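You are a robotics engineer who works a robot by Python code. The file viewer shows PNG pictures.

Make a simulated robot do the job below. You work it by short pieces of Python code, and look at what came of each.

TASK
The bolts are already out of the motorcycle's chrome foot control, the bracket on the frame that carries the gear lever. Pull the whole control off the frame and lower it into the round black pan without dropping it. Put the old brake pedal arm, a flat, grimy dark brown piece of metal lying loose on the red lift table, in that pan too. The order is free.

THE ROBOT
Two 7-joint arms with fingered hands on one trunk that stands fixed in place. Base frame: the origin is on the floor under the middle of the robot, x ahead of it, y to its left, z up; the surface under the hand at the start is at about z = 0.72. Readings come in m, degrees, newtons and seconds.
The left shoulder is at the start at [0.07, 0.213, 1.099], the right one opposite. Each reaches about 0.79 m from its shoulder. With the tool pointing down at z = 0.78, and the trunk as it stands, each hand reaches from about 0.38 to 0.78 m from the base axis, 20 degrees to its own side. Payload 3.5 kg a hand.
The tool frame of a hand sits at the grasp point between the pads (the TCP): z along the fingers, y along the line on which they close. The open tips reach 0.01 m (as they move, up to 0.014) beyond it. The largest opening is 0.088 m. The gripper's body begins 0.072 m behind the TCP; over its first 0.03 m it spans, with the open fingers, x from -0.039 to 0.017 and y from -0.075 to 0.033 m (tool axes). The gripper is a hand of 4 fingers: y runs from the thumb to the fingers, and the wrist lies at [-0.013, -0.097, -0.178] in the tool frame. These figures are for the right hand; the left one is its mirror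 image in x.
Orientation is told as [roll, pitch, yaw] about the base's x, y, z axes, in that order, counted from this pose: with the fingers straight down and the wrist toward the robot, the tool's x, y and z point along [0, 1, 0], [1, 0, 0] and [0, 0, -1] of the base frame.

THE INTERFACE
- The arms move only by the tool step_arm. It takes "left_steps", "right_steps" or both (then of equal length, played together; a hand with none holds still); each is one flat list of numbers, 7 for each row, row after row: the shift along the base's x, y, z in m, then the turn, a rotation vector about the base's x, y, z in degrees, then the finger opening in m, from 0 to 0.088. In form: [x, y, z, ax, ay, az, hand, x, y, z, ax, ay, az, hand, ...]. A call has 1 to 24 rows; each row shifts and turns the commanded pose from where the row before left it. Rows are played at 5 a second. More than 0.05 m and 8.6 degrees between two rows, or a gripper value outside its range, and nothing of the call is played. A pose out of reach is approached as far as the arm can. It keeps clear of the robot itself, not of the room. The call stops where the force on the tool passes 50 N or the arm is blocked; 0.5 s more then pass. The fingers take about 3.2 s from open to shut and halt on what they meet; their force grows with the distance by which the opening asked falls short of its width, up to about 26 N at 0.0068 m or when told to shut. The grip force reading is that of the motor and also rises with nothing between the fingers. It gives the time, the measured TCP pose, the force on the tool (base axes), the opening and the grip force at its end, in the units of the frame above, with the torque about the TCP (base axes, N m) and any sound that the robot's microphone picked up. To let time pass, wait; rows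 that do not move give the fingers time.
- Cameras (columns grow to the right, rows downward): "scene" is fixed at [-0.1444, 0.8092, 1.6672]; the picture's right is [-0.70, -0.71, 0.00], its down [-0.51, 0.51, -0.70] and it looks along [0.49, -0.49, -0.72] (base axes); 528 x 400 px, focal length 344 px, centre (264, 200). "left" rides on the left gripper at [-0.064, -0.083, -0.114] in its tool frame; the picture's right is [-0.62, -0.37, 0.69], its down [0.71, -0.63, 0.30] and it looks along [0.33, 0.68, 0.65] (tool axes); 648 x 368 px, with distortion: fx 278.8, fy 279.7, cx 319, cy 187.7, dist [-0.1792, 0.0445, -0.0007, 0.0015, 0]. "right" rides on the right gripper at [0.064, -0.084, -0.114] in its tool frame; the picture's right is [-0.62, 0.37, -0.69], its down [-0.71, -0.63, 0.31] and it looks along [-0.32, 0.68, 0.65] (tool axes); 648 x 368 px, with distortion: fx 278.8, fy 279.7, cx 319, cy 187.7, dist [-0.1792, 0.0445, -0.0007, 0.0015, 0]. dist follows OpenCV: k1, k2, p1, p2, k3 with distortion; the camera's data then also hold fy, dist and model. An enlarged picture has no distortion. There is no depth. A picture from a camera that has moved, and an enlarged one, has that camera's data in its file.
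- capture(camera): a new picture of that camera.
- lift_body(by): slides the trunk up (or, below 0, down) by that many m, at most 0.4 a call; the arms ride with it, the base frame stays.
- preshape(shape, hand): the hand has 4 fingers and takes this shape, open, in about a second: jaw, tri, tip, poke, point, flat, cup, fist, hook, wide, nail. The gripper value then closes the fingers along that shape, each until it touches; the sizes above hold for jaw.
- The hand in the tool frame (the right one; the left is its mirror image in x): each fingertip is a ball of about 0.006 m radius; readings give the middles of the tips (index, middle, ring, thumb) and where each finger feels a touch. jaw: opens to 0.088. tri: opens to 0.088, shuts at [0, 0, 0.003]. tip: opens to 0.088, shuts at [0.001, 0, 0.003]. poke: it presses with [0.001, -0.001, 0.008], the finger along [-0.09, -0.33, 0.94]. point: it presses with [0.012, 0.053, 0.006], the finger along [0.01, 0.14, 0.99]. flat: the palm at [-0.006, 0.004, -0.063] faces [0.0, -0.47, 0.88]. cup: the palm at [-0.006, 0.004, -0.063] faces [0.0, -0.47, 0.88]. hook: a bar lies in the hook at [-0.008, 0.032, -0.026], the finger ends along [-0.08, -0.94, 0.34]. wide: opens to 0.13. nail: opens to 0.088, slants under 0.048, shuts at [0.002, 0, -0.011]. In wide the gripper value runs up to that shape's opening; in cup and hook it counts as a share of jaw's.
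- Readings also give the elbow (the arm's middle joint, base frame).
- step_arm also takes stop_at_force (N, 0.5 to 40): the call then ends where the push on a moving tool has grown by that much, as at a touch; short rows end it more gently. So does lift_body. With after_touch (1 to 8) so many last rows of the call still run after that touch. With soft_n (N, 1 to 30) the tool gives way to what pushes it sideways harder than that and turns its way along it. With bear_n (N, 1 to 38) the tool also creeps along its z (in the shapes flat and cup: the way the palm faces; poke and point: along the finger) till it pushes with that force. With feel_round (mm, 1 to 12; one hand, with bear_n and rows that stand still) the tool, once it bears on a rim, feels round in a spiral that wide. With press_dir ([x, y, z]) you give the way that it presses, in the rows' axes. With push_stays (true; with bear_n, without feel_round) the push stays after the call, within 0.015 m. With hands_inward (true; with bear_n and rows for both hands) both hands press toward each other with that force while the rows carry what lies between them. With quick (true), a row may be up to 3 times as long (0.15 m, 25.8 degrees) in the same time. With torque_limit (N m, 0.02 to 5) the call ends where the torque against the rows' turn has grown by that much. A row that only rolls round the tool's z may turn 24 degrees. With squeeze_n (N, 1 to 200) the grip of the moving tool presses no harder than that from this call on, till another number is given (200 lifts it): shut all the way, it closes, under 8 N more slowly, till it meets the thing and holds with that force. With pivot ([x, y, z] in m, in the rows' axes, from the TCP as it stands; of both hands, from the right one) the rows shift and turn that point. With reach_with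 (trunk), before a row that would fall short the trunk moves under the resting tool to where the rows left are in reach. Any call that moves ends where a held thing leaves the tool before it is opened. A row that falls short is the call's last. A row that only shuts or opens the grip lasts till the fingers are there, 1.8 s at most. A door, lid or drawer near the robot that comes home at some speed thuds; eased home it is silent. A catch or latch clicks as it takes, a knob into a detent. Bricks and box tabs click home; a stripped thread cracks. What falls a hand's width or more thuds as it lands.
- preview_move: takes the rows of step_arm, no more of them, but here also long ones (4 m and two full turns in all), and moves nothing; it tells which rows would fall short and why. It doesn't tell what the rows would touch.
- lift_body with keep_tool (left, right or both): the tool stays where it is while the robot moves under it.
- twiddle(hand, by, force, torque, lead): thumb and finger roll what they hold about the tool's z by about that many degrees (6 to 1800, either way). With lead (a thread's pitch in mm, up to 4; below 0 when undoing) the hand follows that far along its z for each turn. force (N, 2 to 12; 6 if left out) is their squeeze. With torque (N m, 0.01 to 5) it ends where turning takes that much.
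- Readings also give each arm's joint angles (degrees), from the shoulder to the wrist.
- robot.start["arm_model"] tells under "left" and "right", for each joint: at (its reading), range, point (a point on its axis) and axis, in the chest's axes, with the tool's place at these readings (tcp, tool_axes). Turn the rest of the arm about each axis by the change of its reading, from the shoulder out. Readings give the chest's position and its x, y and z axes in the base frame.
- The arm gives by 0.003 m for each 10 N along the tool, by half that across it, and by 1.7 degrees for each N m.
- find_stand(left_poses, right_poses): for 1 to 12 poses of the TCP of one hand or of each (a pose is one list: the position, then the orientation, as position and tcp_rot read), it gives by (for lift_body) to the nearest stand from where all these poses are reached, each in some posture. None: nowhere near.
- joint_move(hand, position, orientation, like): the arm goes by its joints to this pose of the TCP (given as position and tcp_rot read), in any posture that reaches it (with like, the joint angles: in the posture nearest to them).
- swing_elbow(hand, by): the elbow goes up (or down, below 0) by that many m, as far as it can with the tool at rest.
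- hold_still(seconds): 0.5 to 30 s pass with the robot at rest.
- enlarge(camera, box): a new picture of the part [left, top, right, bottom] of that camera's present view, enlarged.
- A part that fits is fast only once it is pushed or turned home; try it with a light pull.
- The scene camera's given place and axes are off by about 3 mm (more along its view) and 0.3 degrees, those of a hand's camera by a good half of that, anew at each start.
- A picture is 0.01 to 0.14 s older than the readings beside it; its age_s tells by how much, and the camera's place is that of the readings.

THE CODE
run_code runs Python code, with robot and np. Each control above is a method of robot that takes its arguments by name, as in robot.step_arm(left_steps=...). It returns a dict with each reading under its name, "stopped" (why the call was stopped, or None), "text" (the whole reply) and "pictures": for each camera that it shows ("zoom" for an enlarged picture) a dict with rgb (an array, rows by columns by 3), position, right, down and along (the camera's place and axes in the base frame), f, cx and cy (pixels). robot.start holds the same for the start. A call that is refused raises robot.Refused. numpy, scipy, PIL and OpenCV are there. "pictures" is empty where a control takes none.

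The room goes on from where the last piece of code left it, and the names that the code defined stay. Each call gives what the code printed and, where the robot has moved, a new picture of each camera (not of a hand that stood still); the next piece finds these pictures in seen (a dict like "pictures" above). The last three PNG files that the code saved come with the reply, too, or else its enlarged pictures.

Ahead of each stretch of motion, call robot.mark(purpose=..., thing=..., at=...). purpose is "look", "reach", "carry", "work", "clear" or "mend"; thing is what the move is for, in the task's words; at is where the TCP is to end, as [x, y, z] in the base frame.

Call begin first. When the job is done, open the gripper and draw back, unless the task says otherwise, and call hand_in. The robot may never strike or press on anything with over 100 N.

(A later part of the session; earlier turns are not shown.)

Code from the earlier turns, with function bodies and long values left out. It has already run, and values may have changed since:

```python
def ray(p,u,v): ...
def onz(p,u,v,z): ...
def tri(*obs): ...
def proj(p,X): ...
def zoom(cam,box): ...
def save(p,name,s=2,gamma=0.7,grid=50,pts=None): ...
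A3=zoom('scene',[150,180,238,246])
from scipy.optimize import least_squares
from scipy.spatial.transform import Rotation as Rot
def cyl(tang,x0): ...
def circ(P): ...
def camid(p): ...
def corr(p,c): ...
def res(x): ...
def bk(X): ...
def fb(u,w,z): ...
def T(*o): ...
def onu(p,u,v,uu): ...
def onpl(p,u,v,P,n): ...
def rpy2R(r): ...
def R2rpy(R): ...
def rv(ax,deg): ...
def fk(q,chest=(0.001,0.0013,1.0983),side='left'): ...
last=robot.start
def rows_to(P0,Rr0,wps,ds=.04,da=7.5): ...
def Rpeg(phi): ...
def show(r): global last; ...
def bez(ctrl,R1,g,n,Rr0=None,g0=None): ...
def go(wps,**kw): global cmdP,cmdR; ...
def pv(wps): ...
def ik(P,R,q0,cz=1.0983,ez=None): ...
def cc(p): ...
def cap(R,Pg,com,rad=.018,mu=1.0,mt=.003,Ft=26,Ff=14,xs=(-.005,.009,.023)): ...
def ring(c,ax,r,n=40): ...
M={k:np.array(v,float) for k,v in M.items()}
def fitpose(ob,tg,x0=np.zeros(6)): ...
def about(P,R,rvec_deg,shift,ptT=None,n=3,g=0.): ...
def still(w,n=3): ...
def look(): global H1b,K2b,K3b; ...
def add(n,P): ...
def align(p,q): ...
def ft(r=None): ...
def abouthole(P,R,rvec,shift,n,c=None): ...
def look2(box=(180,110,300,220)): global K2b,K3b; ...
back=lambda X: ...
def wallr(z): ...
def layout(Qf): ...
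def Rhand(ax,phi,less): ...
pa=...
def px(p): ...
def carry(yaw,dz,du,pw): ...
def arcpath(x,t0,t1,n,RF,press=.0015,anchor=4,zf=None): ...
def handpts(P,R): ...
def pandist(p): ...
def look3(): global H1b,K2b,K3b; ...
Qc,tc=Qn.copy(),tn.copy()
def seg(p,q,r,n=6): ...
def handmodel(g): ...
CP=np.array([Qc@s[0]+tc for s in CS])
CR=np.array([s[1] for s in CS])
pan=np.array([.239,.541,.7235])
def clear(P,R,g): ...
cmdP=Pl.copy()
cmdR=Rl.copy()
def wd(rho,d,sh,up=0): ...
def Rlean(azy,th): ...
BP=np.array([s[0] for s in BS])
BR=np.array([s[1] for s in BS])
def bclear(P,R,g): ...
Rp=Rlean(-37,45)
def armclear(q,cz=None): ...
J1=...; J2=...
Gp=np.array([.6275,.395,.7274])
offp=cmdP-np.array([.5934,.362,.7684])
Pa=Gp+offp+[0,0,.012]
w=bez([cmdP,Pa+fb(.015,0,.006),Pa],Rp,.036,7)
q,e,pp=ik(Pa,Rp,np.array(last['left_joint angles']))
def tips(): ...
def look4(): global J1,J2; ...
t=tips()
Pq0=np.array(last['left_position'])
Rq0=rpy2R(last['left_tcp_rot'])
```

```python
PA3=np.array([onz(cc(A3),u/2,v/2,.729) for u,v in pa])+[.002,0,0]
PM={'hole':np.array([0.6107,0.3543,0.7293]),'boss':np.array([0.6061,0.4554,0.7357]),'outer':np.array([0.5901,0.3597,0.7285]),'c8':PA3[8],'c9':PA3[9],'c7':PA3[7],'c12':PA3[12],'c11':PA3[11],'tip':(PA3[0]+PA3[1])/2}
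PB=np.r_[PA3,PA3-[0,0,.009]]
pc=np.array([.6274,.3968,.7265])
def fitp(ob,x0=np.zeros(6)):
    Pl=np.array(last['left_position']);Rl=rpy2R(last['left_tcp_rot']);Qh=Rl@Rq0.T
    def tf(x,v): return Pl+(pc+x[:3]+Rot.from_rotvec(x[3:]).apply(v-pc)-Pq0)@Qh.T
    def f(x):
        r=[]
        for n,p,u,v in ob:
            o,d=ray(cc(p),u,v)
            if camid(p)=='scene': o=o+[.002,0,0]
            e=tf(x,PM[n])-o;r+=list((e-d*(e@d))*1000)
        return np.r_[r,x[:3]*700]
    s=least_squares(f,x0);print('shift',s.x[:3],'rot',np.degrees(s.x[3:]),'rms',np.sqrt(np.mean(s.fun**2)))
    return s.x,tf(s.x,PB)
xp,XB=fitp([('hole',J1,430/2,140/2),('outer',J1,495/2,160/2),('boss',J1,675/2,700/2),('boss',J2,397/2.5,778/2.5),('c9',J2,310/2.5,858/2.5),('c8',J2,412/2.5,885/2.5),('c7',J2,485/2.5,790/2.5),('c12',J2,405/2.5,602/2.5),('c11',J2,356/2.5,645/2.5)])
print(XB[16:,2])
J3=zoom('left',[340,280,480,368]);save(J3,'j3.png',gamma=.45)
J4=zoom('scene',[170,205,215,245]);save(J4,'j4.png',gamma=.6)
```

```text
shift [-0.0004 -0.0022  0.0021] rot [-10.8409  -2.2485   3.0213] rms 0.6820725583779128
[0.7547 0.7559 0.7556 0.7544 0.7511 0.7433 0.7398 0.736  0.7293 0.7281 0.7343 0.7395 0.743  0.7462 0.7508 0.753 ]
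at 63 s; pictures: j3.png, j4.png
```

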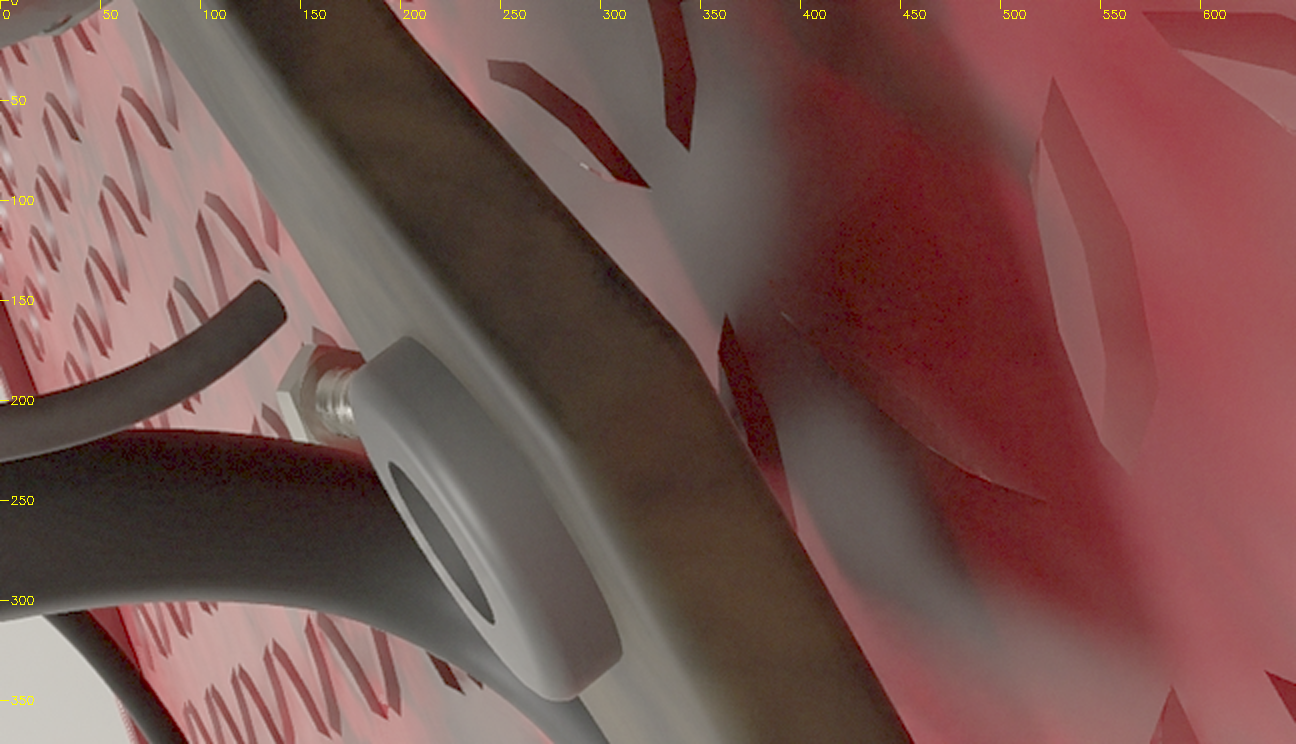

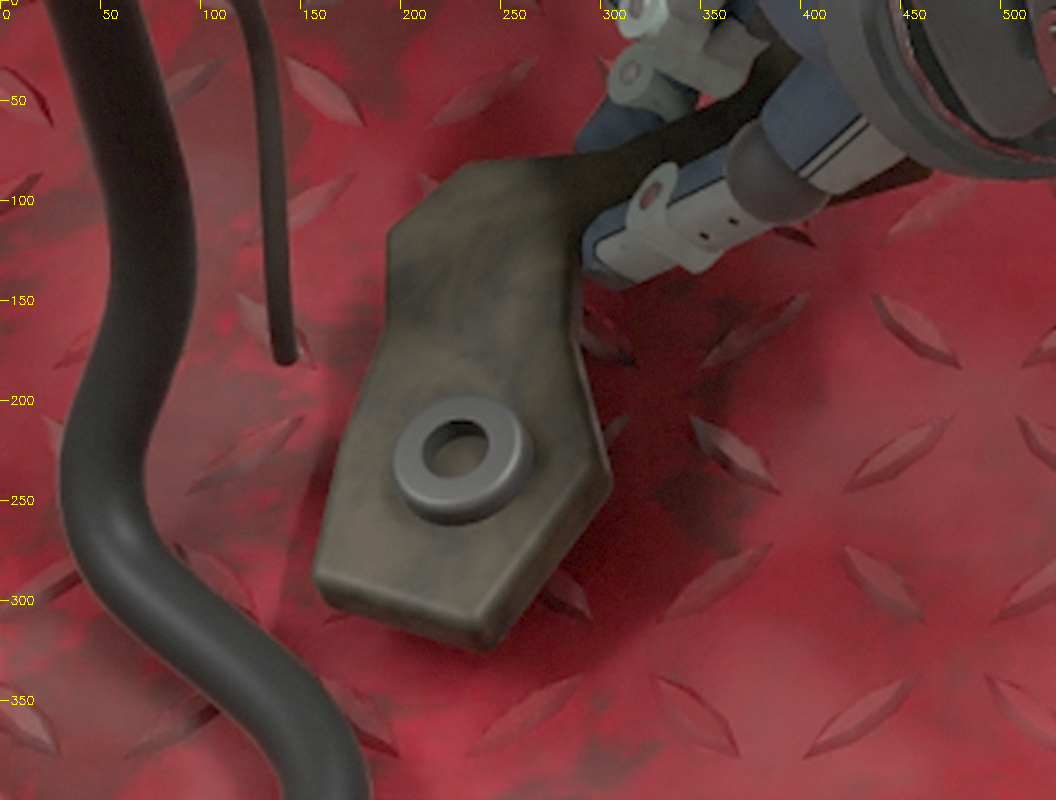

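```python
def dense(P,step=.008):
    out=[]
    for i in range(len(P)):
        A_,B_=P[i],P[(i+1)%len(P)];n=max(1,int(np.linalg.norm(B_-A_)/step));out+=[A_+(B_-A_)*k/n for k in range(n)]
    return np.array(out)
PD_=dense(PA3-[0,0,.0045])
def pdist(X):
    r=np.linalg.norm(X[:,:2]-pan[:2],axis=1);q=np.c_[r,X[:,2]];A=np.array([.132,.7235]);B=np.array([.162,.802])
    t=np.clip((q-A)@(B-A)/((B-A)@(B-A)),0,1);d=np.linalg.norm(q-A-t[:,None]*(B-A),axis=1)
    out=(r>wallr(X[:,2]))&(X[:,2]<.80)
    return d-.002,out
hp,hr=handmodel(.028)
keep=np.ones(len(hp),bool);keep[13:18]=False;keep[22:27]=False;hp=np.r_[hp[keep],[[.009,.012,-.025],[.023,.012,-.028]]];hr=np.r_[hr[keep],.009,.009]
pcT=Rq0.T@(pc-Pq0)
def cdist(X,r): return (np.linalg.norm(X[:,None]-CP[None],axis=2)-CR[None]).min(1)-r
def evalp(x,y,yaw,th):
    Y=rv([0,0,1],yaw);c=np.array([x,y,.7235+.0065]);X=c+(PD_-pc)@Y.T
    m1=.132-np.linalg.norm(X[:,:2]-pan[:2],axis=1).max()
    if m1<.003: return None
    R=Rlean(-37+yaw,th);P=c-R@pcT;H=P+hp@R.T
    d,o=pdist(H)
    return m1,cdist(X,.005).min(),(np.where(o,-d,d)-hr).min(),cdist(H,hr).min()
best={}
for th in (45,35,25,15,5):
    L=[]
    for yaw in range(-60,150,10):
        for x in np.arange(.13,.30,.01):
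            for y in np.arange(.43,.62,.01):
                e=evalp(x,y,yaw,th)
                if e: L.append((min(e[0]*2,*e[1:]),yaw,x,y,*e))
    L.sort(reverse=True);best[th]=L
    print(th);print(np.round(L[:4],3))
```

```text
45
[[ -0.003  20.      0.26    0.56    0.031   0.004  -0.     -0.003]
 [ -0.003  20.      0.25    0.57    0.019  -0.001  -0.002  -0.003]
 [ -0.004  90.      0.2     0.56    0.003   0.031  -0.001  -0.004]
 [ -0.004 100.      0.2     0.55    0.005   0.031  -0.004  -0.004]]
35
[[  0.001 100.      0.2     0.54    0.003   0.033   0.001   0.005]
 [ -0.    110.      0.2     0.54    0.005   0.033   0.007  -0.   ]
 [ -0.001 -40.      0.24    0.48    0.008   0.017  -0.001  -0.   ]
 [ -0.001  10.      0.25    0.55    0.035   0.008   0.002  -0.001]]
25
[[  0.02   10.      0.19    0.5     0.015   0.031   0.02    0.031]
 [  0.019 -10.      0.18    0.51    0.012   0.037   0.019   0.023]
 [  0.019   0.      0.19    0.5     0.014   0.033   0.019   0.03 ]
 [  0.019 -20.      0.18    0.51    0.01    0.037   0.019   0.021]]
15
[[ 0.022 30.     0.2    0.49   0.012  0.022  0.024  0.028]
 [ 0.019 30.     0.2    0.5    0.012  0.028  0.019  0.02 ]
 [ 0.019 20.     0.2    0.5    0.02   0.025  0.019  0.019]
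 [ 0.019 20.     0.2    0.49   0.015  0.019  0.022  0.028]]
5
[[ 0.017 30.     0.21   0.49   0.02   0.018  0.028  0.017]
 [ 0.017 40.     0.21   0.49   0.014  0.02   0.028  0.017]
 [ 0.015 20.     0.2    0.49   0.015  0.019  0.029  0.015]
 [ 0.015 40.     0.21   0.48   0.012  0.015  0.03   0.018]]
at 63 s; pictures: none, as the robot has not moved
```

```python
Pl=np.array(last['left_position']);Rl=rpy2R(last['left_tcp_rot'])
def pieceT(x): return (pc+x[:3]+Rot.from_rotvec(x[3:]).apply(PD_-pc)-Pq0)@Rq0
PT=pieceT(xp)
yawP=10;RP=Rlean(-37+yawP,27);cP=np.array([.188,.498,.730]);PP=cP-RP@pcT
low=(PT@RP.T)[:,2].min()-.0045;print('lowest below tcp',low)
PHv=np.r_[PP[:2],.7235-low+.015]
ctrl=[cmdP,cmdP+fb(.10,-.005,.04),np.array([.42,.46,.99]),np.array([.19,.50,1.0]),np.array([.185,.498,.88]),PHv]
w=bez(ctrl,RP,0.,24)
q=np.array(last['left_joint angles'])
for P,R,g,n in w:
    X=P+PT@R.T;H=P+hp@R.T;q,e,pp=ik(P,R,q)
    print(P,'piece: low %.3f pan %.3f ctl %.3f | hand: pan %.3f ctl %.3f bike %.3f'%(X[:,2].min()-.0045,pdist(X)[0].min()-.005,cdist(X,.005).min(),(pdist(H)[0]-hr).min(),cdist(H,hr).min(),bclear(P,R,.02)[0]),armclear(q),q.round(),round(e,2))
print(np.abs(np.array(rows_to(cmdP,cmdR,w)).reshape(-1,7)).max(0))
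pv(w+[(PP,RP,0.,1)][:0])
```

```text
lowest below tcp -0.04185475894225337
[0.5926 0.3842 0.7599] piece: low 0.734 pan 0.155 ctl 0.229 | hand: pan 0.105 ctl 0.162 bike 0.054 ([0.044, 0.05], 0.047) [105.   4. -27.  91. -24.  41. -56.] 0.0
[0.5821 0.3779 0.7684] piece: low 0.742 pan 0.144 ctl 0.218 | hand: pan 0.108 ctl 0.160 bike 0.055 ([0.049, 0.056], 0.052) [108.   3. -27.  96. -25.  42. -57.] 0.0
[0.5689 0.374  0.7802] piece: low 0.753 pan 0.129 ctl 0.204 | hand: pan 0.105 ctl 0.157 bike 0.051 ([0.058, 0.06], 0.061) [111.   2. -28. 100. -27.  43. -58.] 0.0
[0.5527 0.3732 0.7955] piece: low 0.767 pan 0.110 ctl 0.185 | hand: pan 0.100 ctl 0.155 bike 0.049 ([0.073, 0.068], 0.076) [114.   1. -30. 106. -30.  44. -61.] 0.0
[0.5334 0.3759 0.8136] piece: low 0.785 pan 0.087 ctl 0.163 | hand: pan 0.097 ctl 0.153 bike 0.044 ([0.094, 0.082], 0.097) [117.   1. -32. 111. -36.  44. -65.] 0.0
[0.5106 0.3821 0.8339] piece: low 0.804 pan 0.064 ctl 0.137 | hand: pan 0.096 ctl 0.152 bike 0.045 ([0.124, 0.103], 0.127) [121.   2. -36. 117. -42.  43. -71.] 0.0
[0.4847 0.3912 0.8552] piece: low 0.825 pan 0.045 ctl 0.110 | hand: pan 0.101 ctl 0.154 bike 0.040 ([0.16, 0.128], 0.163) [126.   5. -40. 122. -49.  41. -79.] 0.0
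[0.4559 0.4027 0.8761] piece: low 0.845 pan 0.045 ctl 0.083 | hand: pan 0.095 ctl 0.149 bike 0.040 ([0.197, 0.16], 0.2) [131.   8. -45. 128. -55.  37. -88.] 0.0
[0.4248 0.4157 0.8954] piece: low 0.863 pan 0.059 ctl 0.062 | hand: pan 0.091 ctl 0.128 bike 0.058 ([0.225, 0.194], 0.228) [136.  12. -51. 133. -60.  32. -97.] 0.0
[0.3924 0.4293 0.9117] piece: low 0.879 pan 0.081 ctl 0.052 | hand: pan 0.098 ctl 0.110 bike 0.090 ([0.257, 0.229], 0.26) [ 142.   15.  -59.  137.  -64.   25. -104.] 0.0
[0.3596 0.4427 0.924 ] piece: low 0.890 pan 0.100 ctl 0.055 | hand: pan 0.108 ctl 0.097 bike 0.125 ([0.289, 0.253], 0.287) [ 147.   18.  -67.  139.  -67.   18. -110.] 0.0
[0.3276 0.4551 0.9315] piece: low 0.897 pan 0.116 ctl 0.043 | hand: pan 0.116 ctl 0.091 bike 0.159 ([0.32, 0.278], 0.308) [ 151.   21.  -75.  141.  -69.   12. -115.] 0.0
[0.2976 0.4661 0.9338] piece: low 0.898 pan 0.131 ctl 0.029 | hand: pan 0.126 ctl 0.086 bike 0.190 ([0.348, 0.302], 0.323) [ 154.   24.  -83.  142.  -70.    6. -120.] 0.0
[0.2705 0.4754 0.9308] piece: low 0.895 pan 0.133 ctl 0.021 | hand: pan 0.133 ctl 0.071 bike 0.216 ([0.372, 0.325], 0.33) [ 156.   27.  -89.  141.  -71.    1. -123.] 0.0
[0.2472 0.4827 0.9231] piece: low 0.886 pan 0.133 ctl 0.015 | hand: pan 0.136 ctl 0.056 bike 0.239 ([0.393, 0.346], 0.333) [ 158.   31.  -94.  141.  -72.   -2. -126.] 0.0
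[0.2281 0.4882 0.9111] piece: low 0.873 pan 0.112 ctl 0.007 | hand: pan 0.132 ctl 0.046 bike 0.258 ([0.409, 0.363], 0.333) [ 159.   35.  -97.  139.  -73.   -4. -129.] 0.0
[0.2134 0.4919 0.8958] piece: low 0.857 pan 0.090 ctl 0.000 | hand: pan 0.124 ctl 0.041 bike 0.274 ([0.423, 0.377], 0.332) [ 160.   39.  -99.  138.  -73.   -4. -132.] 0.0
[0.2028 0.4943 0.8783] piece: low 0.839 pan 0.070 ctl 0.006 | hand: pan 0.113 ctl 0.041 bike 0.285 ([0.432, 0.388], 0.332) [ 160.   43. -100.  137.  -73.   -3. -134.] 0.0
[0.1959 0.4957 0.8596] piece: low 0.820 pan 0.053 ctl 0.001 | hand: pan 0.098 ctl 0.040 bike 0.295 ([0.439, 0.396], 0.332) [ 161.   48. -100.  135.  -73.   -2. -135.] 0.0
[0.1919 0.4962 0.8408] piece: low 0.800 pan 0.041 ctl -0.007 | hand: pan 0.084 ctl 0.034 bike 0.302 ([0.444, 0.401], 0.334) [ 161.   51.  -99.  133.  -72.   -0. -136.] 0.0
[0.1901 0.4963 0.8228] piece: low 0.782 pan 0.032 ctl -0.015 | hand: pan 0.072 ctl 0.023 bike 0.308 ([0.446, 0.403], 0.336) [ 161.   55.  -97.  131.  -71.    1. -136.] 0.0
[0.1896 0.4961 0.8064] piece: low 0.765 pan 0.025 ctl -0.004 | hand: pan 0.063 ctl 0.018 bike 0.313 ([0.448, 0.402], 0.338) [ 161.   58.  -96.  130.  -69.    3. -137.] 0.0
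[0.1899 0.4958 0.7921] piece: low 0.751 pan 0.020 ctl 0.011 | hand: pan 0.056 ctl 0.019 bike 0.316 ([0.448, 0.4], 0.341) [ 161.   61.  -94.  128.  -68.    4. -137.] 0.0
[0.1905 0.4955 0.7804] piece: low 0.739 pan 0.016 ctl 0.023 | hand: pan 0.053 ctl 0.023 bike 0.319 ([0.449, 0.399], 0.344) [ 161.   63.  -93.  127.  -67.    5. -136.] 0.0
[0.0328 0.0136 0.0213 0.7874 0.4991 0.5202 0.    ]
every row is in reach
left fingertips at the last pose, as now bent (base frame): [[0.197, 0.492, 0.778], [0.181, 0.482, 0.828], [0.184, 0.492, 0.84], [0.176, 0.501, 0.777]]
at 63 s; pictures: scene
```

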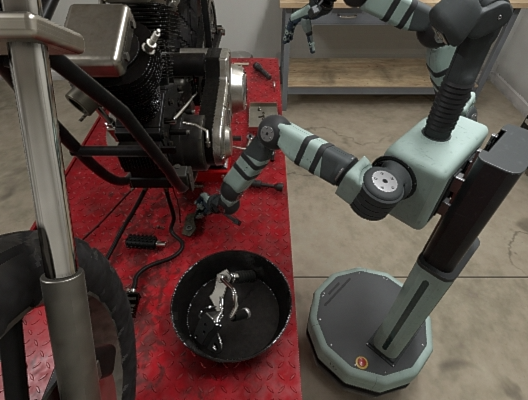

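```python
PT2=pcT+(PT-pcT)@rv([0,1,0],-15).T
print((PT@RP.T)[:,2].min(),(PT2@RP.T)[:,2].min())
def descent(x,y,yaw,th,dx,dy):
    R=Rlean(-37+yaw,th);P0=np.array([x,y,.730])-R@pcT;m=1
    low=(PT@R.T)[:,2].min()-.0045
    for h_ in np.arange(0,.16,.02):
        P=np.r_[P0[:2]+np.array([dx,dy])*min(h_,.08)/.08,.7235-low+h_]
        X=P+np.r_[PT[::2],PT2[::2]]@R.T;H=P+hp@R.T;d,o=pdist(X)
        m=min(m,np.where(o,-d,d).min()-.002,cdist(X,.005).min(),cdist(H,hr).min())
    return m
L=[]
for th in (28,22):
    for yaw in range(0,75,8):
        for x in np.arange(.16,.23,.007):
            for y in np.arange(.45,.53,.007):
                e=evalp(x,y,yaw,th)
                if e and min(e[0]*2,*e[1:])>.011:
                    for dx,dy in [(0,0),(-.015,0),(-.015,-.015),(0,-.02),(-.02,-.03)]:
                        m=descent(x,y,yaw,th,dx,dy);L.append((min(m,e[0]*2,*e[1:]),m,th,yaw,x,y,dx,dy,*e))
L.sort(reverse=True);print(np.round(L[:12],3));print(np.round([l for l in L if l[2]==28][:5],3))
```

```text
-0.037354758942253374 -0.04808447294520048
[[ 0.012  0.012 22.    16.     0.195  0.492 -0.02  -0.03   0.013  0.023  0.023  0.034]
 [ 0.012  0.015 22.     8.     0.195  0.485 -0.02  -0.03   0.006  0.021  0.023  0.032]
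 [ 0.012  0.014 28.     8.     0.195  0.485 -0.02  -0.03   0.006  0.021  0.013  0.033]
 [ 0.012  0.012 22.     8.     0.188  0.492 -0.02  -0.03   0.008  0.029  0.021  0.034]
 [ 0.012  0.012 22.    16.     0.195  0.485 -0.02  -0.03   0.007  0.019  0.02   0.032]
 [ 0.011  0.011 28.    16.     0.195  0.492 -0.02  -0.03   0.013  0.023  0.014  0.035]
 [ 0.011  0.011 28.     8.     0.188  0.492 -0.02  -0.03   0.008  0.029  0.011  0.038]
 [ 0.01   0.01  22.    16.     0.195  0.485 -0.015 -0.015  0.007  0.019  0.02   0.032]
 [ 0.01   0.01  22.     0.     0.188  0.492 -0.02  -0.03   0.006  0.032  0.023  0.033]
 [ 0.01   0.01  22.     8.     0.195  0.492 -0.02  -0.03   0.012  0.023  0.021  0.034]
 [ 0.009  0.009 22.    16.     0.195  0.485  0.    -0.02   0.007  0.019  0.02   0.032]
 [ 0.009  0.009 22.     8.     0.202  0.485 -0.02  -0.03   0.009  0.015  0.02   0.025]]
[[ 0.012  0.014 28.     8.     0.195  0.485 -0.02  -0.03   0.006  0.021  0.013  0.033]
 [ 0.011  0.011 28.    16.     0.195  0.492 -0.02  -0.03   0.013  0.023  0.014  0.035]
 [ 0.011  0.011 28.     8.     0.188  0.492 -0.02  -0.03   0.008  0.029  0.011  0.038]
 [ 0.009  0.009 28.     0.     0.188  0.492 -0.02  -0.03   0.006  0.032  0.013  0.04 ]
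 [ 0.009  0.009 28.     8.     0.195  0.492 -0.02  -0.03   0.012  0.023  0.016  0.035]]
at 63 s; pictures: none, as the robot has not moved
```

```python
def posecl(P,R,PTs):
    X=P+PTs@R.T;H=P+hp@R.T;d,o=pdist(X);dh,oh=pdist(H)
    return np.where(o,-d,d).min()-.002,cdist(X,.005).min(),(np.where(oh,-dh,dh)-hr).min(),cdist(H,hr).min()
PTs=np.r_[PT[::2],PT2[::2]]
for z in (.88,.85,.83,.81,.79,.77):
    L=[]
    for yaw in range(0,50,10):
        R=Rlean(-37+yaw,26);b=max((min(posecl(np.array([x,y,z]),R,PTs)),x,y) for x in np.arange(.14,.23,.008) for y in np.arange(.43,.52,.008));L.append((yaw,)+b)
    print(z,np.round(L,3).tolist())
```

```text
0.88 [[0.0, 0.048, 0.172, 0.438], [10.0, 0.05, 0.196, 0.43], [20.0, 0.052, 0.212, 0.43], [30.0, 0.052, 0.228, 0.438], [40.0, 0.049, 0.228, 0.446]]
0.85 [[0.0, 0.032, 0.18, 0.43], [10.0, 0.032, 0.196, 0.43], [20.0, 0.036, 0.22, 0.43], [30.0, 0.037, 0.228, 0.438], [40.0, 0.035, 0.228, 0.454]]
0.83 [[0.0, 0.026, 0.188, 0.43], [10.0, 0.029, 0.204, 0.43], [20.0, 0.032, 0.228, 0.43], [30.0, 0.029, 0.228, 0.438], [40.0, 0.028, 0.228, 0.454]]
0.81 [[0.0, 0.022, 0.18, 0.446], [10.0, 0.024, 0.196, 0.446], [20.0, 0.026, 0.22, 0.446], [30.0, 0.024, 0.228, 0.446], [40.0, 0.016, 0.228, 0.446]]
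0.79 [[0.0, 0.024, 0.212, 0.462], [10.0, 0.023, 0.204, 0.462], [20.0, 0.017, 0.204, 0.462], [30.0, 0.012, 0.204, 0.502], [40.0, 0.012, 0.204, 0.502]]
0.77 [[0.0, 0.022, 0.196, 0.494], [10.0, 0.017, 0.196, 0.486], [20.0, 0.014, 0.204, 0.51], [30.0, 0.012, 0.204, 0.51], [40.0, 0.013, 0.212, 0.518]]
at 63 s; pictures: none, as the robot has not moved
```

```python
Rm=Rlean(-34,40);Pm=np.array([.47,.365,.772])
w=bez([cmdP,cmdP+[-.05,-.025,.018],Pm],Rm,0.,8)
q=np.array(last['left_joint angles'])
for P,R,g,n in w:
    q,e,pp=ik(P,R,q);X=P+PT@R.T;print(P,X[:,2].min().round(3),bclear(P,R,.02)[0],armclear(q),np.round(posecl(P,R,PTs),3))
X=Pm+[0,0,.15]+PT@Rm.T
print('after lift',bclear(Pm+[0,0,.15],Rm,.02),(np.linalg.norm(X[:,None]-BP[None],axis=2)-BR).min())
t=robot.preview_move(left_steps=rows_to(cmdP,cmdR,w))['text'];print(t)
print(robot.find_stand(left_poses=[[.197,.435,.86]+list(R2rpy(Rlean(-27,26))),[.192,.495,.733]+list(R2rpy(Rlean(-27,26))),[.26,.41,.90]+list(R2rpy(Rlean(-28,28)))])['text'])
for P in ([.26,.41,.90],[.22,.425,.88],[.197,.435,.86],[.192,.495,.733]):
    q,e,pp=ik(np.array(P),Rlean(-27,26),q,cz=1.249);print(q.round(),round(e,3),pp[3])
```

```text
[0.5921 0.3877 0.7573] 0.736 0.0537 ([0.046, 0.05], 0.049) [-0.28   0.228 -0.259  0.159]
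[0.5791 0.3825 0.761 ] 0.739 0.0627 ([0.053, 0.059], 0.056) [-0.27   0.215 -0.25   0.153]
[0.5625 0.3772 0.7646] 0.742 0.0661 ([0.063, 0.071], 0.066) [-0.258  0.197 -0.236  0.146]
[0.543  0.3725 0.7678] 0.744 0.0718 ([0.077, 0.084], 0.08) [-0.243  0.177 -0.222  0.138]
[0.5221 0.369  0.7701] 0.746 0.0806 ([0.093, 0.1], 0.096) [-0.227  0.156 -0.206  0.13 ]
[0.5015 0.3667 0.7714] 0.746 0.0864 ([0.109, 0.117], 0.111) [-0.211  0.135 -0.191  0.123]
[0.4833 0.3654 0.7719] 0.746 0.0938 ([0.125, 0.133], 0.125) [-0.196  0.117 -0.178  0.118]
[0.47  0.365 0.772] 0.746 0.1005 ([0.138, 0.144], 0.135) [-0.186  0.103 -0.168  0.115]
after lift (0.0289, 26, array([-0.652, -0.083,  0.946])) 0.02760639368937824
every row is in reach
left fingertips at the last pose, as now bent (base frame): [[0.477, 0.361, 0.77], [0.453, 0.344, 0.815], [0.456, 0.351, 0.828], [0.457, 0.373, 0.769]]
by: -0.2
[ 110.   54.  -46.  135.  -84.   29. -140.] 0.0 [0.2241 0.4629 1.283 ]
[ 107.   64.  -46.  131.  -84.   23. -146.] 0.0 [0.1796 0.4874 1.2614]
[ 104.   71.  -43.  126.  -81.   20. -146.] 0.0 [0.1481 0.4983 1.2473]
[ 133.  104.  -41.   92.  -43.    3. -142.] 0.0 [0.018  0.4946 1.1725]
at 63 s; pictures: scene
```

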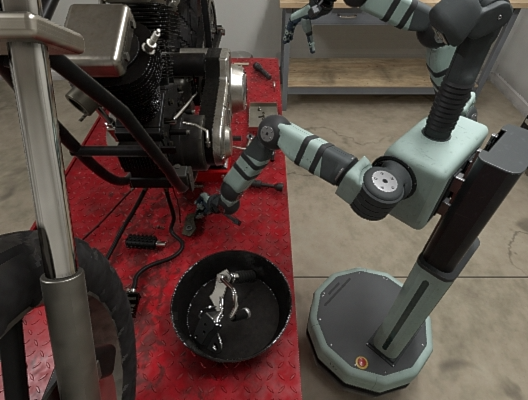

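```python
def carry2(P0,R0_,PE,RE,n=12): return bez([P0,P0+[-.12,.03,.0],PE+[.02,-.005,.055],PE],RE,0.,n,Rr0=R0_)
for by in (.12,.15,.17):
  for yaw,PE in ((10,np.array([.197,.438,.855])),(20,np.array([.215,.44,.855]))):
    RE=Rlean(-37+yaw,26)
    w2=carry2(Pm+[0,0,by],Rm,PE,RE)
    cl=np.min([posecl(P,R,PTs) for P,R,g,n in w2],0)
    w3=[(np.array([.203,.462,.79]),Rlean(-27,26),0.,2),(np.array([.192,.495,.735]),Rlean(-27,26),0.,2)]
    ww=[(Pm,Rm,0.,4)]+[(P-[0,0,by],R,g,n) for P,R,g,n in w2+w3]
    print(by,yaw,cl.round(3),robot.preview_move(left_steps=rows_to(cmdP,cmdR,ww))['text'].split('\n')[0][:170])
```

```text
0.12 10 [0.038 0.025 0.056 0.084] every row is in reach
0.12 20 [0.042 0.026 0.061 0.074] every row is in reach
0.15 10 [0.038 0.03  0.056 0.088] every row is in reach
0.15 20 [0.042 0.031 0.061 0.074] every row is in reach
0.17 10 [0.038 0.03  0.056 0.088] every row is in reach
0.17 20 [0.042 0.031 0.061 0.074] every row is in reach
at 63 s; pictures: scene
```

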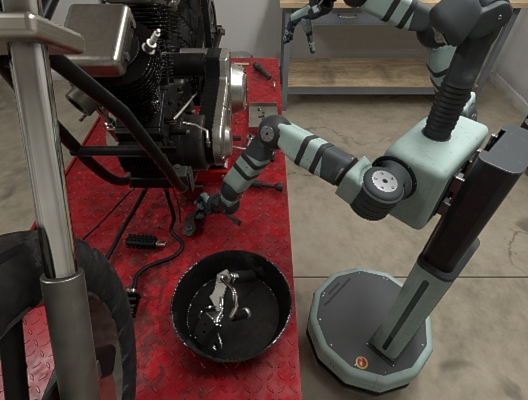

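```python
Pm=np.array([.46,.36,.775])
w=bez([cmdP,cmdP+[-.05,-.025,.02],Pm],Rm,0.,8)
robot.mark(purpose='carry',thing='old brake pedal arm',at=[0.192,0.495,0.733])
r=go(w)
def held(): return last['left_width']>.003 and last.get('left_touch') and last['left_touch'][0] is not None
if held() and not r['stopped']:
    r=robot.lift_body(by=.13);show(r);cmdP=cmdP+[0,0,.13]
    if held() and not r['stopped']:
        PE=np.array([.205,.438,.868]);RE=Rlean(-37+14,27)
        w2=carry2(cmdP,cmdR,PE,RE,13);print(np.min([posecl(P,R,PTs) for P,R,g,n in w2],0))
        t=robot.preview_move(left_steps=rows_to(cmdP,cmdR,w2))['text'];print(t)
J1=zoom('left',[250,130,490,350]);save(J1,'j1.png',gamma=.5)
J2=zoom('scene',[170,130,300,250]);save(J2,'j2.png',s=2.5,gamma=.6)
```

```text
t 65.4 stopped None
  left_position [0.4611, 0.3623, 0.7754]
  left_tcp_rot [39.9, 0.1, -33.9]
  left_contact_force [-0.2, -0.2, -3.3]
  left_wrist_torque [-0.04, -0.02, 0.0]
  left_width 0.0062
  left_grasp_force 26.0
  left_shape tip
  left_fingertips [[-0.0006, 0.008, 0.0033], [0.0077, -0.0019, -0.0489], [0.0207, -0.0041, -0.0554], [0.0005, -0.015, 0.0016]]
  left_touch [[-0.0007, 0.0046, 0.0035], None, None, [0.0004, -0.0122, 0.0017]]
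  left_joint angles [110.1, 2.0, -35.3, 122.5, -52.5, 57.2, -79.7]
  left_elbow [0.3542, 0.2385, 1.1762]
  chest [0.004, 0.0013, 1.0994] bk [-0.5822 -0.0699  0.7754]
  cmd [0.46  0.36  0.775] [ 40.   0. -34.]
["left joints allow a turn about the tool's z of: [110.0, -90.0]"]
t 67.6 stopped None
  left_position [0.4597, 0.3604, 0.9054]
  left_tcp_rot [39.7, 0.0, -34.0]
  left_contact_force [0.2, -0.4, -3.0]
  left_wrist_torque [-0.07, -0.02, 0.04]
  left_width 0.0061
  left_grasp_force 25.8
  left_shape tip
  left_fingertips [[-0.0006, 0.008, 0.0033], [0.0077, -0.0019, -0.0489], [0.0207, -0.0041, -0.0554], [0.0005, -0.015, 0.0016]]
  left_touch [[-0.001, 0.0048, 0.0046], None, None, [0.0001, -0.0115, 0.0029]]
  left_joint angles [110.1, 2.3, -35.1, 122.5, -52.5, 57.2, -80.0]
  left_elbow [0.3542, 0.2401, 1.3068]
  chest [0.0044, 0.0023, 1.2292] bk [-0.5799 -0.0702  0.9054]
[0.0479 0.0359 0.0676 0.0881]
every row is in reach
left fingertips at the last pose, as now bent (base frame): [[0.213, 0.436, 0.864], [0.197, 0.425, 0.915], [0.199, 0.434, 0.927], [0.192, 0.445, 0.866]]
at 68 s; pictures: scene, right, left, j1.png, j2.png
```

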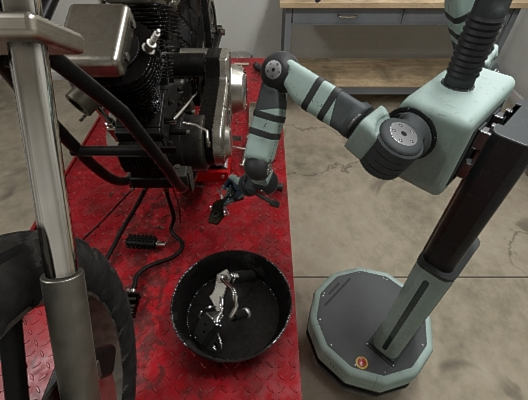

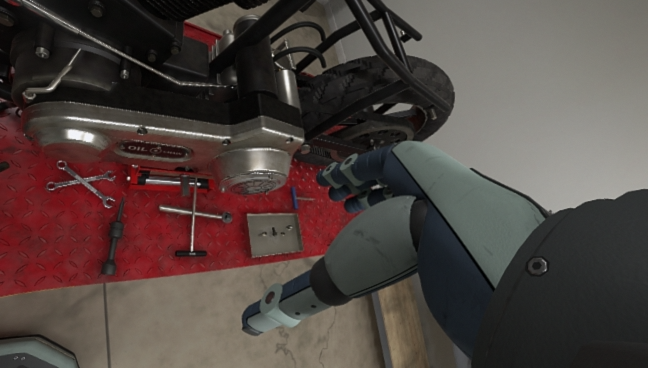

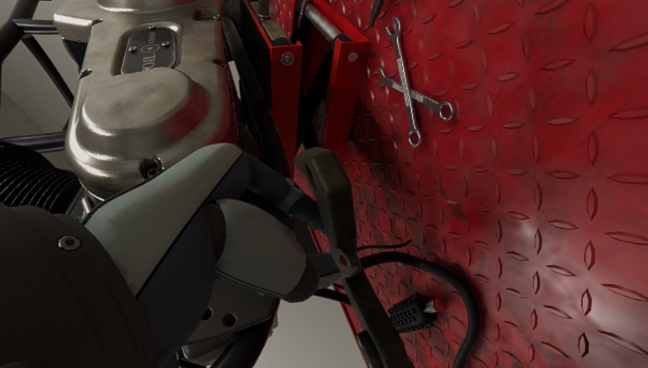

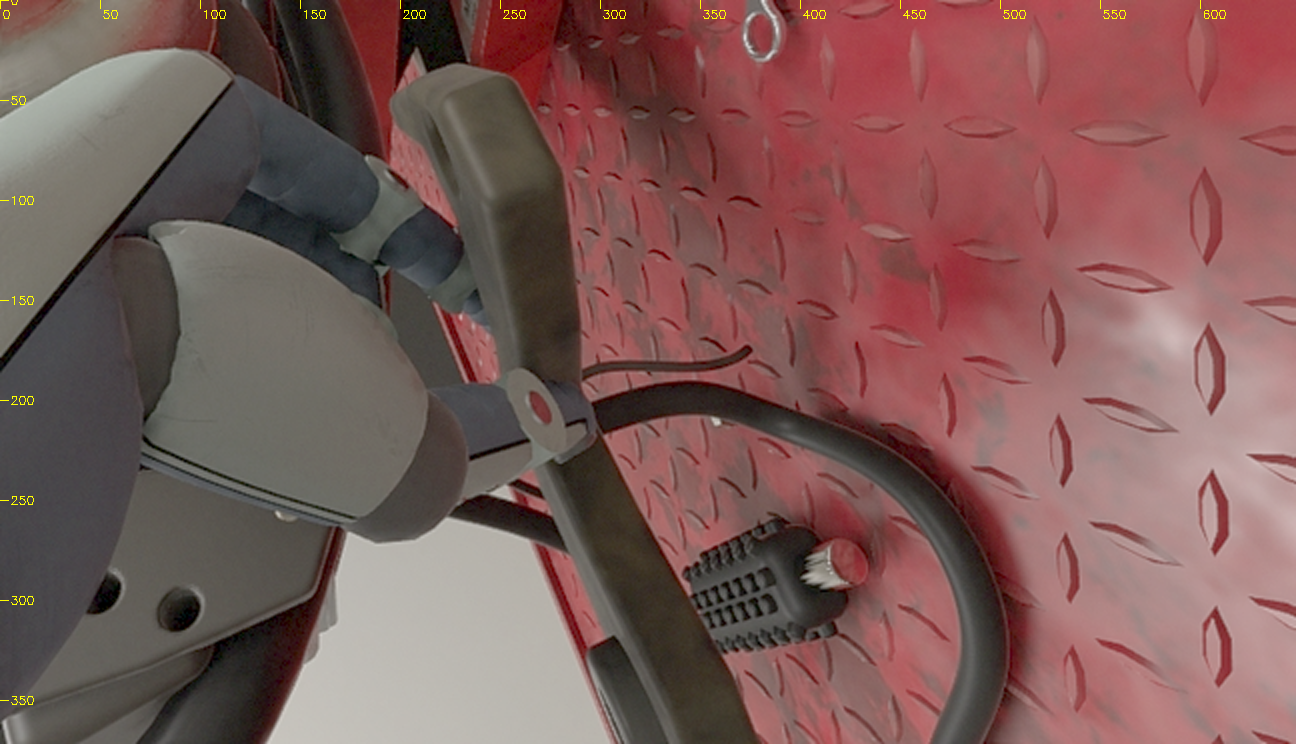

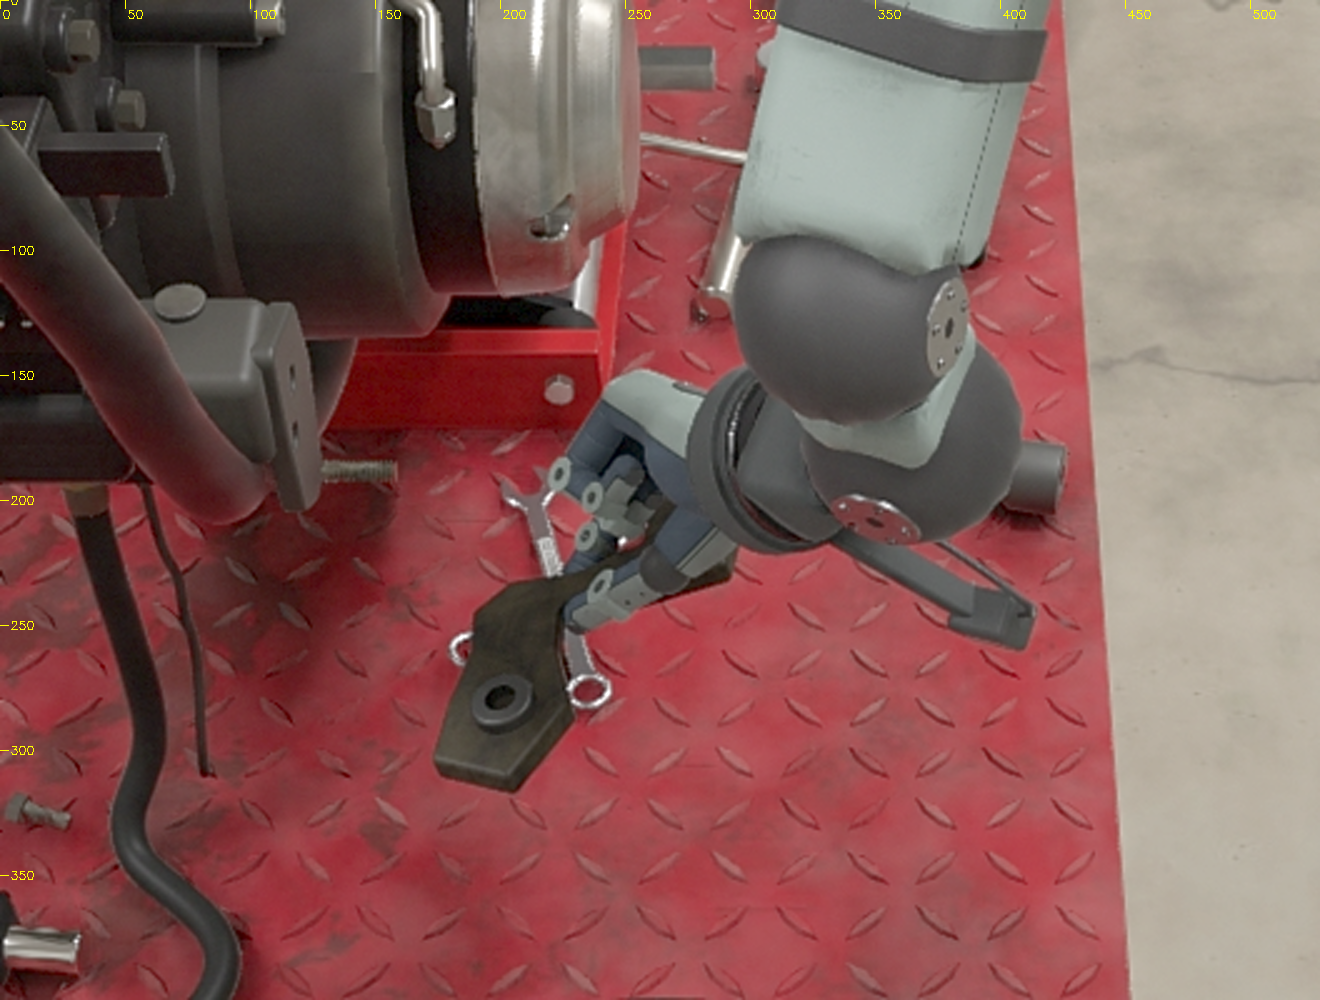

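```python
xp,XB=fitp([('outer',J1,497/2,197/2),('boss',J2,502/2.5,698/2.5),('c9',J2,437/2.5,760/2.5),('c8',J2,510/2.5,775/2.5),('c7',J2,566/2.5,705/2.5),('c12',J2,510/2.5,585/2.5),('c11',J2,478/2.5,610/2.5),('outer',J2,729/2.5,562/2.5)],xp)
PT=pieceT(xp);PT2=pcT+(PT-pcT)@rv([0,1,0],-12).T;PTs=np.r_[PT[::2],PT2[::2]]
cl=np.min([posecl(P,R,PTs) for P,R,g,n in w2],0);print(cl)
if cl.min()>.02:
    r=go(w2)
J1=zoom('left',[250,110,490,368]);save(J1,'j1.png',gamma=.5)
J2=zoom('scene',[165,215,315,365]);save(J2,'j2.png',s=2.5,gamma=.55)
```

```text
shift [ 0.001  -0.0011  0.0007] rot [-5.3225  4.398  -3.3827] rms 0.5952261390511598
[0.0622 0.0281 0.0676 0.0881]
t 70.7 stopped None
  left_position [0.2043, 0.4381, 0.8688]
  left_tcp_rot [27.0, 0.1, -23.0]
  left_contact_force [0.1, -0.1, -3.4]
  left_wrist_torque [-0.05, -0.04, 0.02]
  left_width 0.0057
  left_grasp_force 26.2
  left_shape tip
  left_fingertips [[-0.0021, 0.0069, 0.004], [0.0077, -0.0019, -0.0489], [0.0207, -0.0041, -0.0554], [0.0038, -0.0135, 0.0028]]
  left_touch [[-0.0009, 0.0054, 0.0038], None, None, [0.0036, -0.0111, 0.0019]]
  left_joint angles [140.4, 73.1, -71.3, 134.0, -73.2, 20.7, -149.5]
  left_elbow [0.1134, 0.5035, 1.2698]
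  chest [0.0018, 0.0028, 1.2292] bk [-0.4542  0.1653  0.8688]
  cmd [0.205 0.438 0.868] [ 27.   0. -23.]
["left joints allow a turn about the tool's z of: [140.0, -10.0]"]
at 71 s; pictures: scene, left, j1.png, j2.png
```

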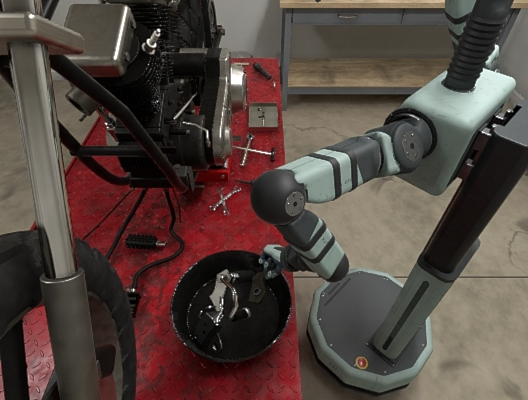

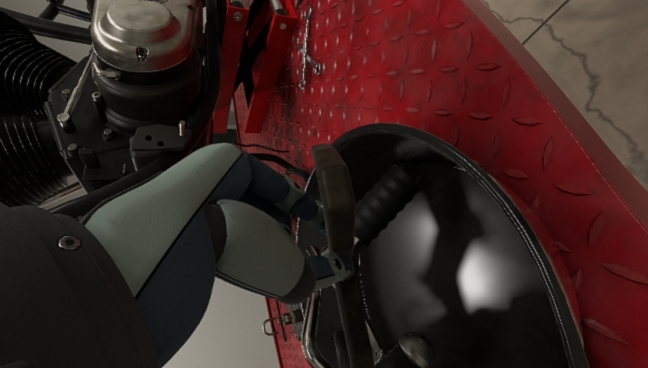

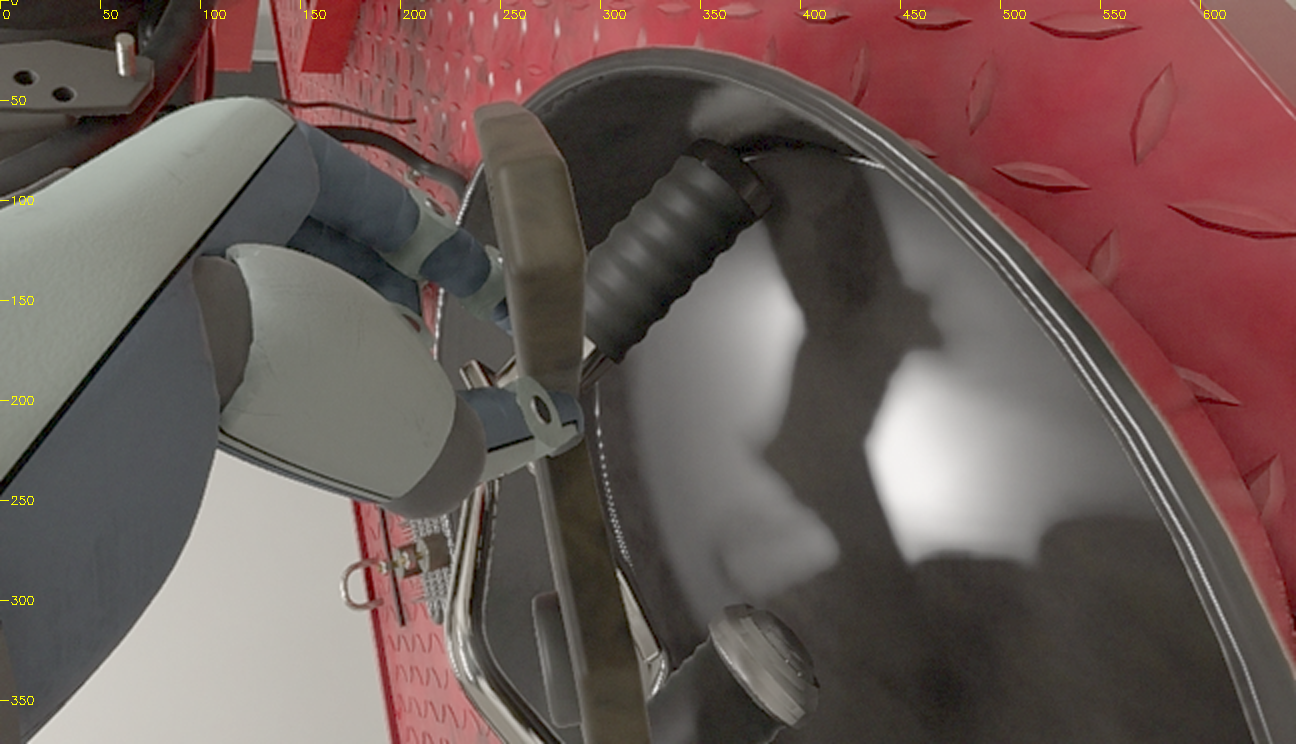

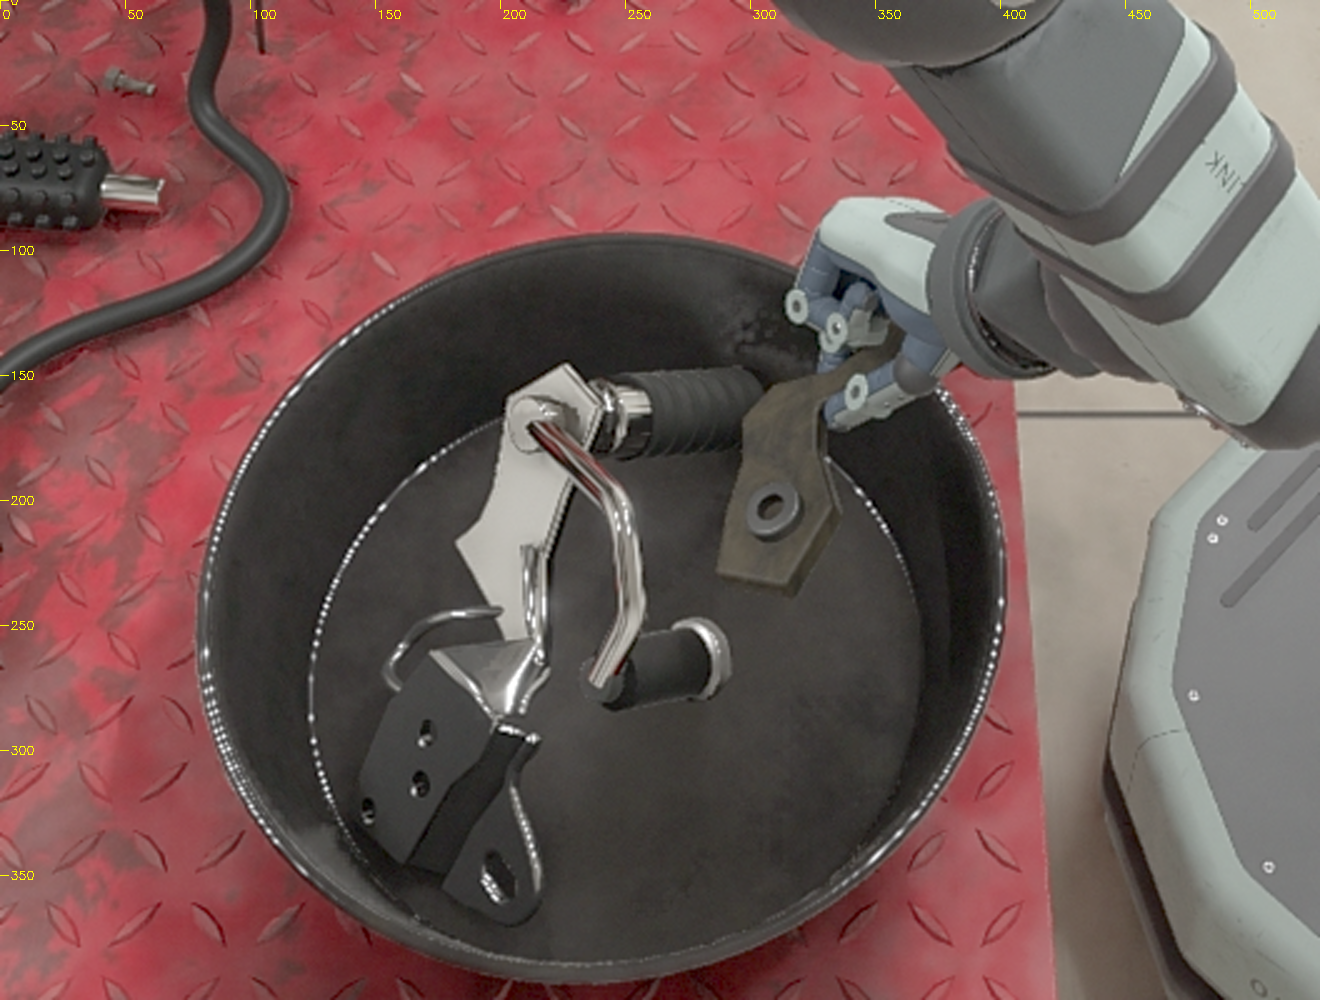

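```python
xp,XB=fitp([('outer',J1,515/2,268/2),('boss',J2,772/2.5,508/2.5),('c9',J2,721/2.5,568/2.5),('c8',J2,790/2.5,583/2.5),('c7',J2,833/2.5,508/2.5),('c12',J2,773/2.5,386/2.5),('c11',J2,746/2.5,415/2.5),('boss',J1,542/2,660/2)],xp)
PT=pieceT(xp);PT2=pcT+(PT-pcT)@rv([0,1,0],-10).T;PTs=np.r_[PT[::2],PT2[::2]]
print('scap',T((J1,770/2,660/2),(J2,710/2.5,658/2.5)),Qc@M['scap']+tc)
print(XB[16:,2])
Rq=rpy2R(last['left_tcp_rot'])@Rq0.T@Rot.from_rotvec(xp[3:]).as_matrix();print('normal',Rq[:,2])
for z in (.85,.83,.81,.79,.77,.755):
    L=[]
    for yaw in range(0,40,10):
      for th in (26,):
        R=Rlean(-37+yaw,th);b=max((min(posecl(np.array([x,y,z]),R,PTs)),x,y) for x in np.arange(.15,.235,.007) for y in np.arange(.425,.52,.007));L.append((yaw,)+b)
    print(z,np.round(L,3).tolist())
```

```text
shift [ 0.0014 -0.0008  0.0043] rot [  4.4972  11.7819 -11.8632] rms 1.012581149724783
scap (array([0.1835, 0.5368, 0.7928]), array([-0.5093,  0.2498,  0.7928]), [0.0006, 0.0006]) [0.1867 0.5352 0.7916]
[0.8572 0.8589 0.8724 0.8826 0.8839 0.8597 0.8611 0.8659 0.8608 0.8483 0.848  0.8466 0.8497 0.8604 0.8701 0.8691]
normal [0.3343 0.226  0.915 ]
0.85 [[0.0, 0.035, 0.15, 0.425], [10.0, 0.038, 0.15, 0.439], [20.0, 0.039, 0.171, 0.432], [30.0, 0.042, 0.192, 0.425]]
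0.83 [[0.0, 0.019, 0.15, 0.446], [10.0, 0.026, 0.15, 0.453], [20.0, 0.027, 0.164, 0.446], [30.0, 0.031, 0.185, 0.439]]
0.81 [[0.0, 0.01, 0.15, 0.46], [10.0, 0.017, 0.15, 0.467], [20.0, 0.019, 0.164, 0.46], [30.0, 0.021, 0.178, 0.453]]
0.79 [[0.0, 0.011, 0.15, 0.495], [10.0, 0.014, 0.157, 0.488], [20.0, 0.015, 0.171, 0.474], [30.0, 0.017, 0.185, 0.467]]
0.77 [[0.0, 0.02, 0.178, 0.495], [10.0, 0.023, 0.185, 0.488], [20.0, 0.024, 0.192, 0.488], [30.0, 0.021, 0.192, 0.488]]
0.755 [[0.0, 0.027, 0.192, 0.495], [10.0, 0.026, 0.192, 0.495], [20.0, 0.024, 0.192, 0.488], [30.0, 0.018, 0.199, 0.495]]
at 71 s; pictures: none, as the robot has not moved
```

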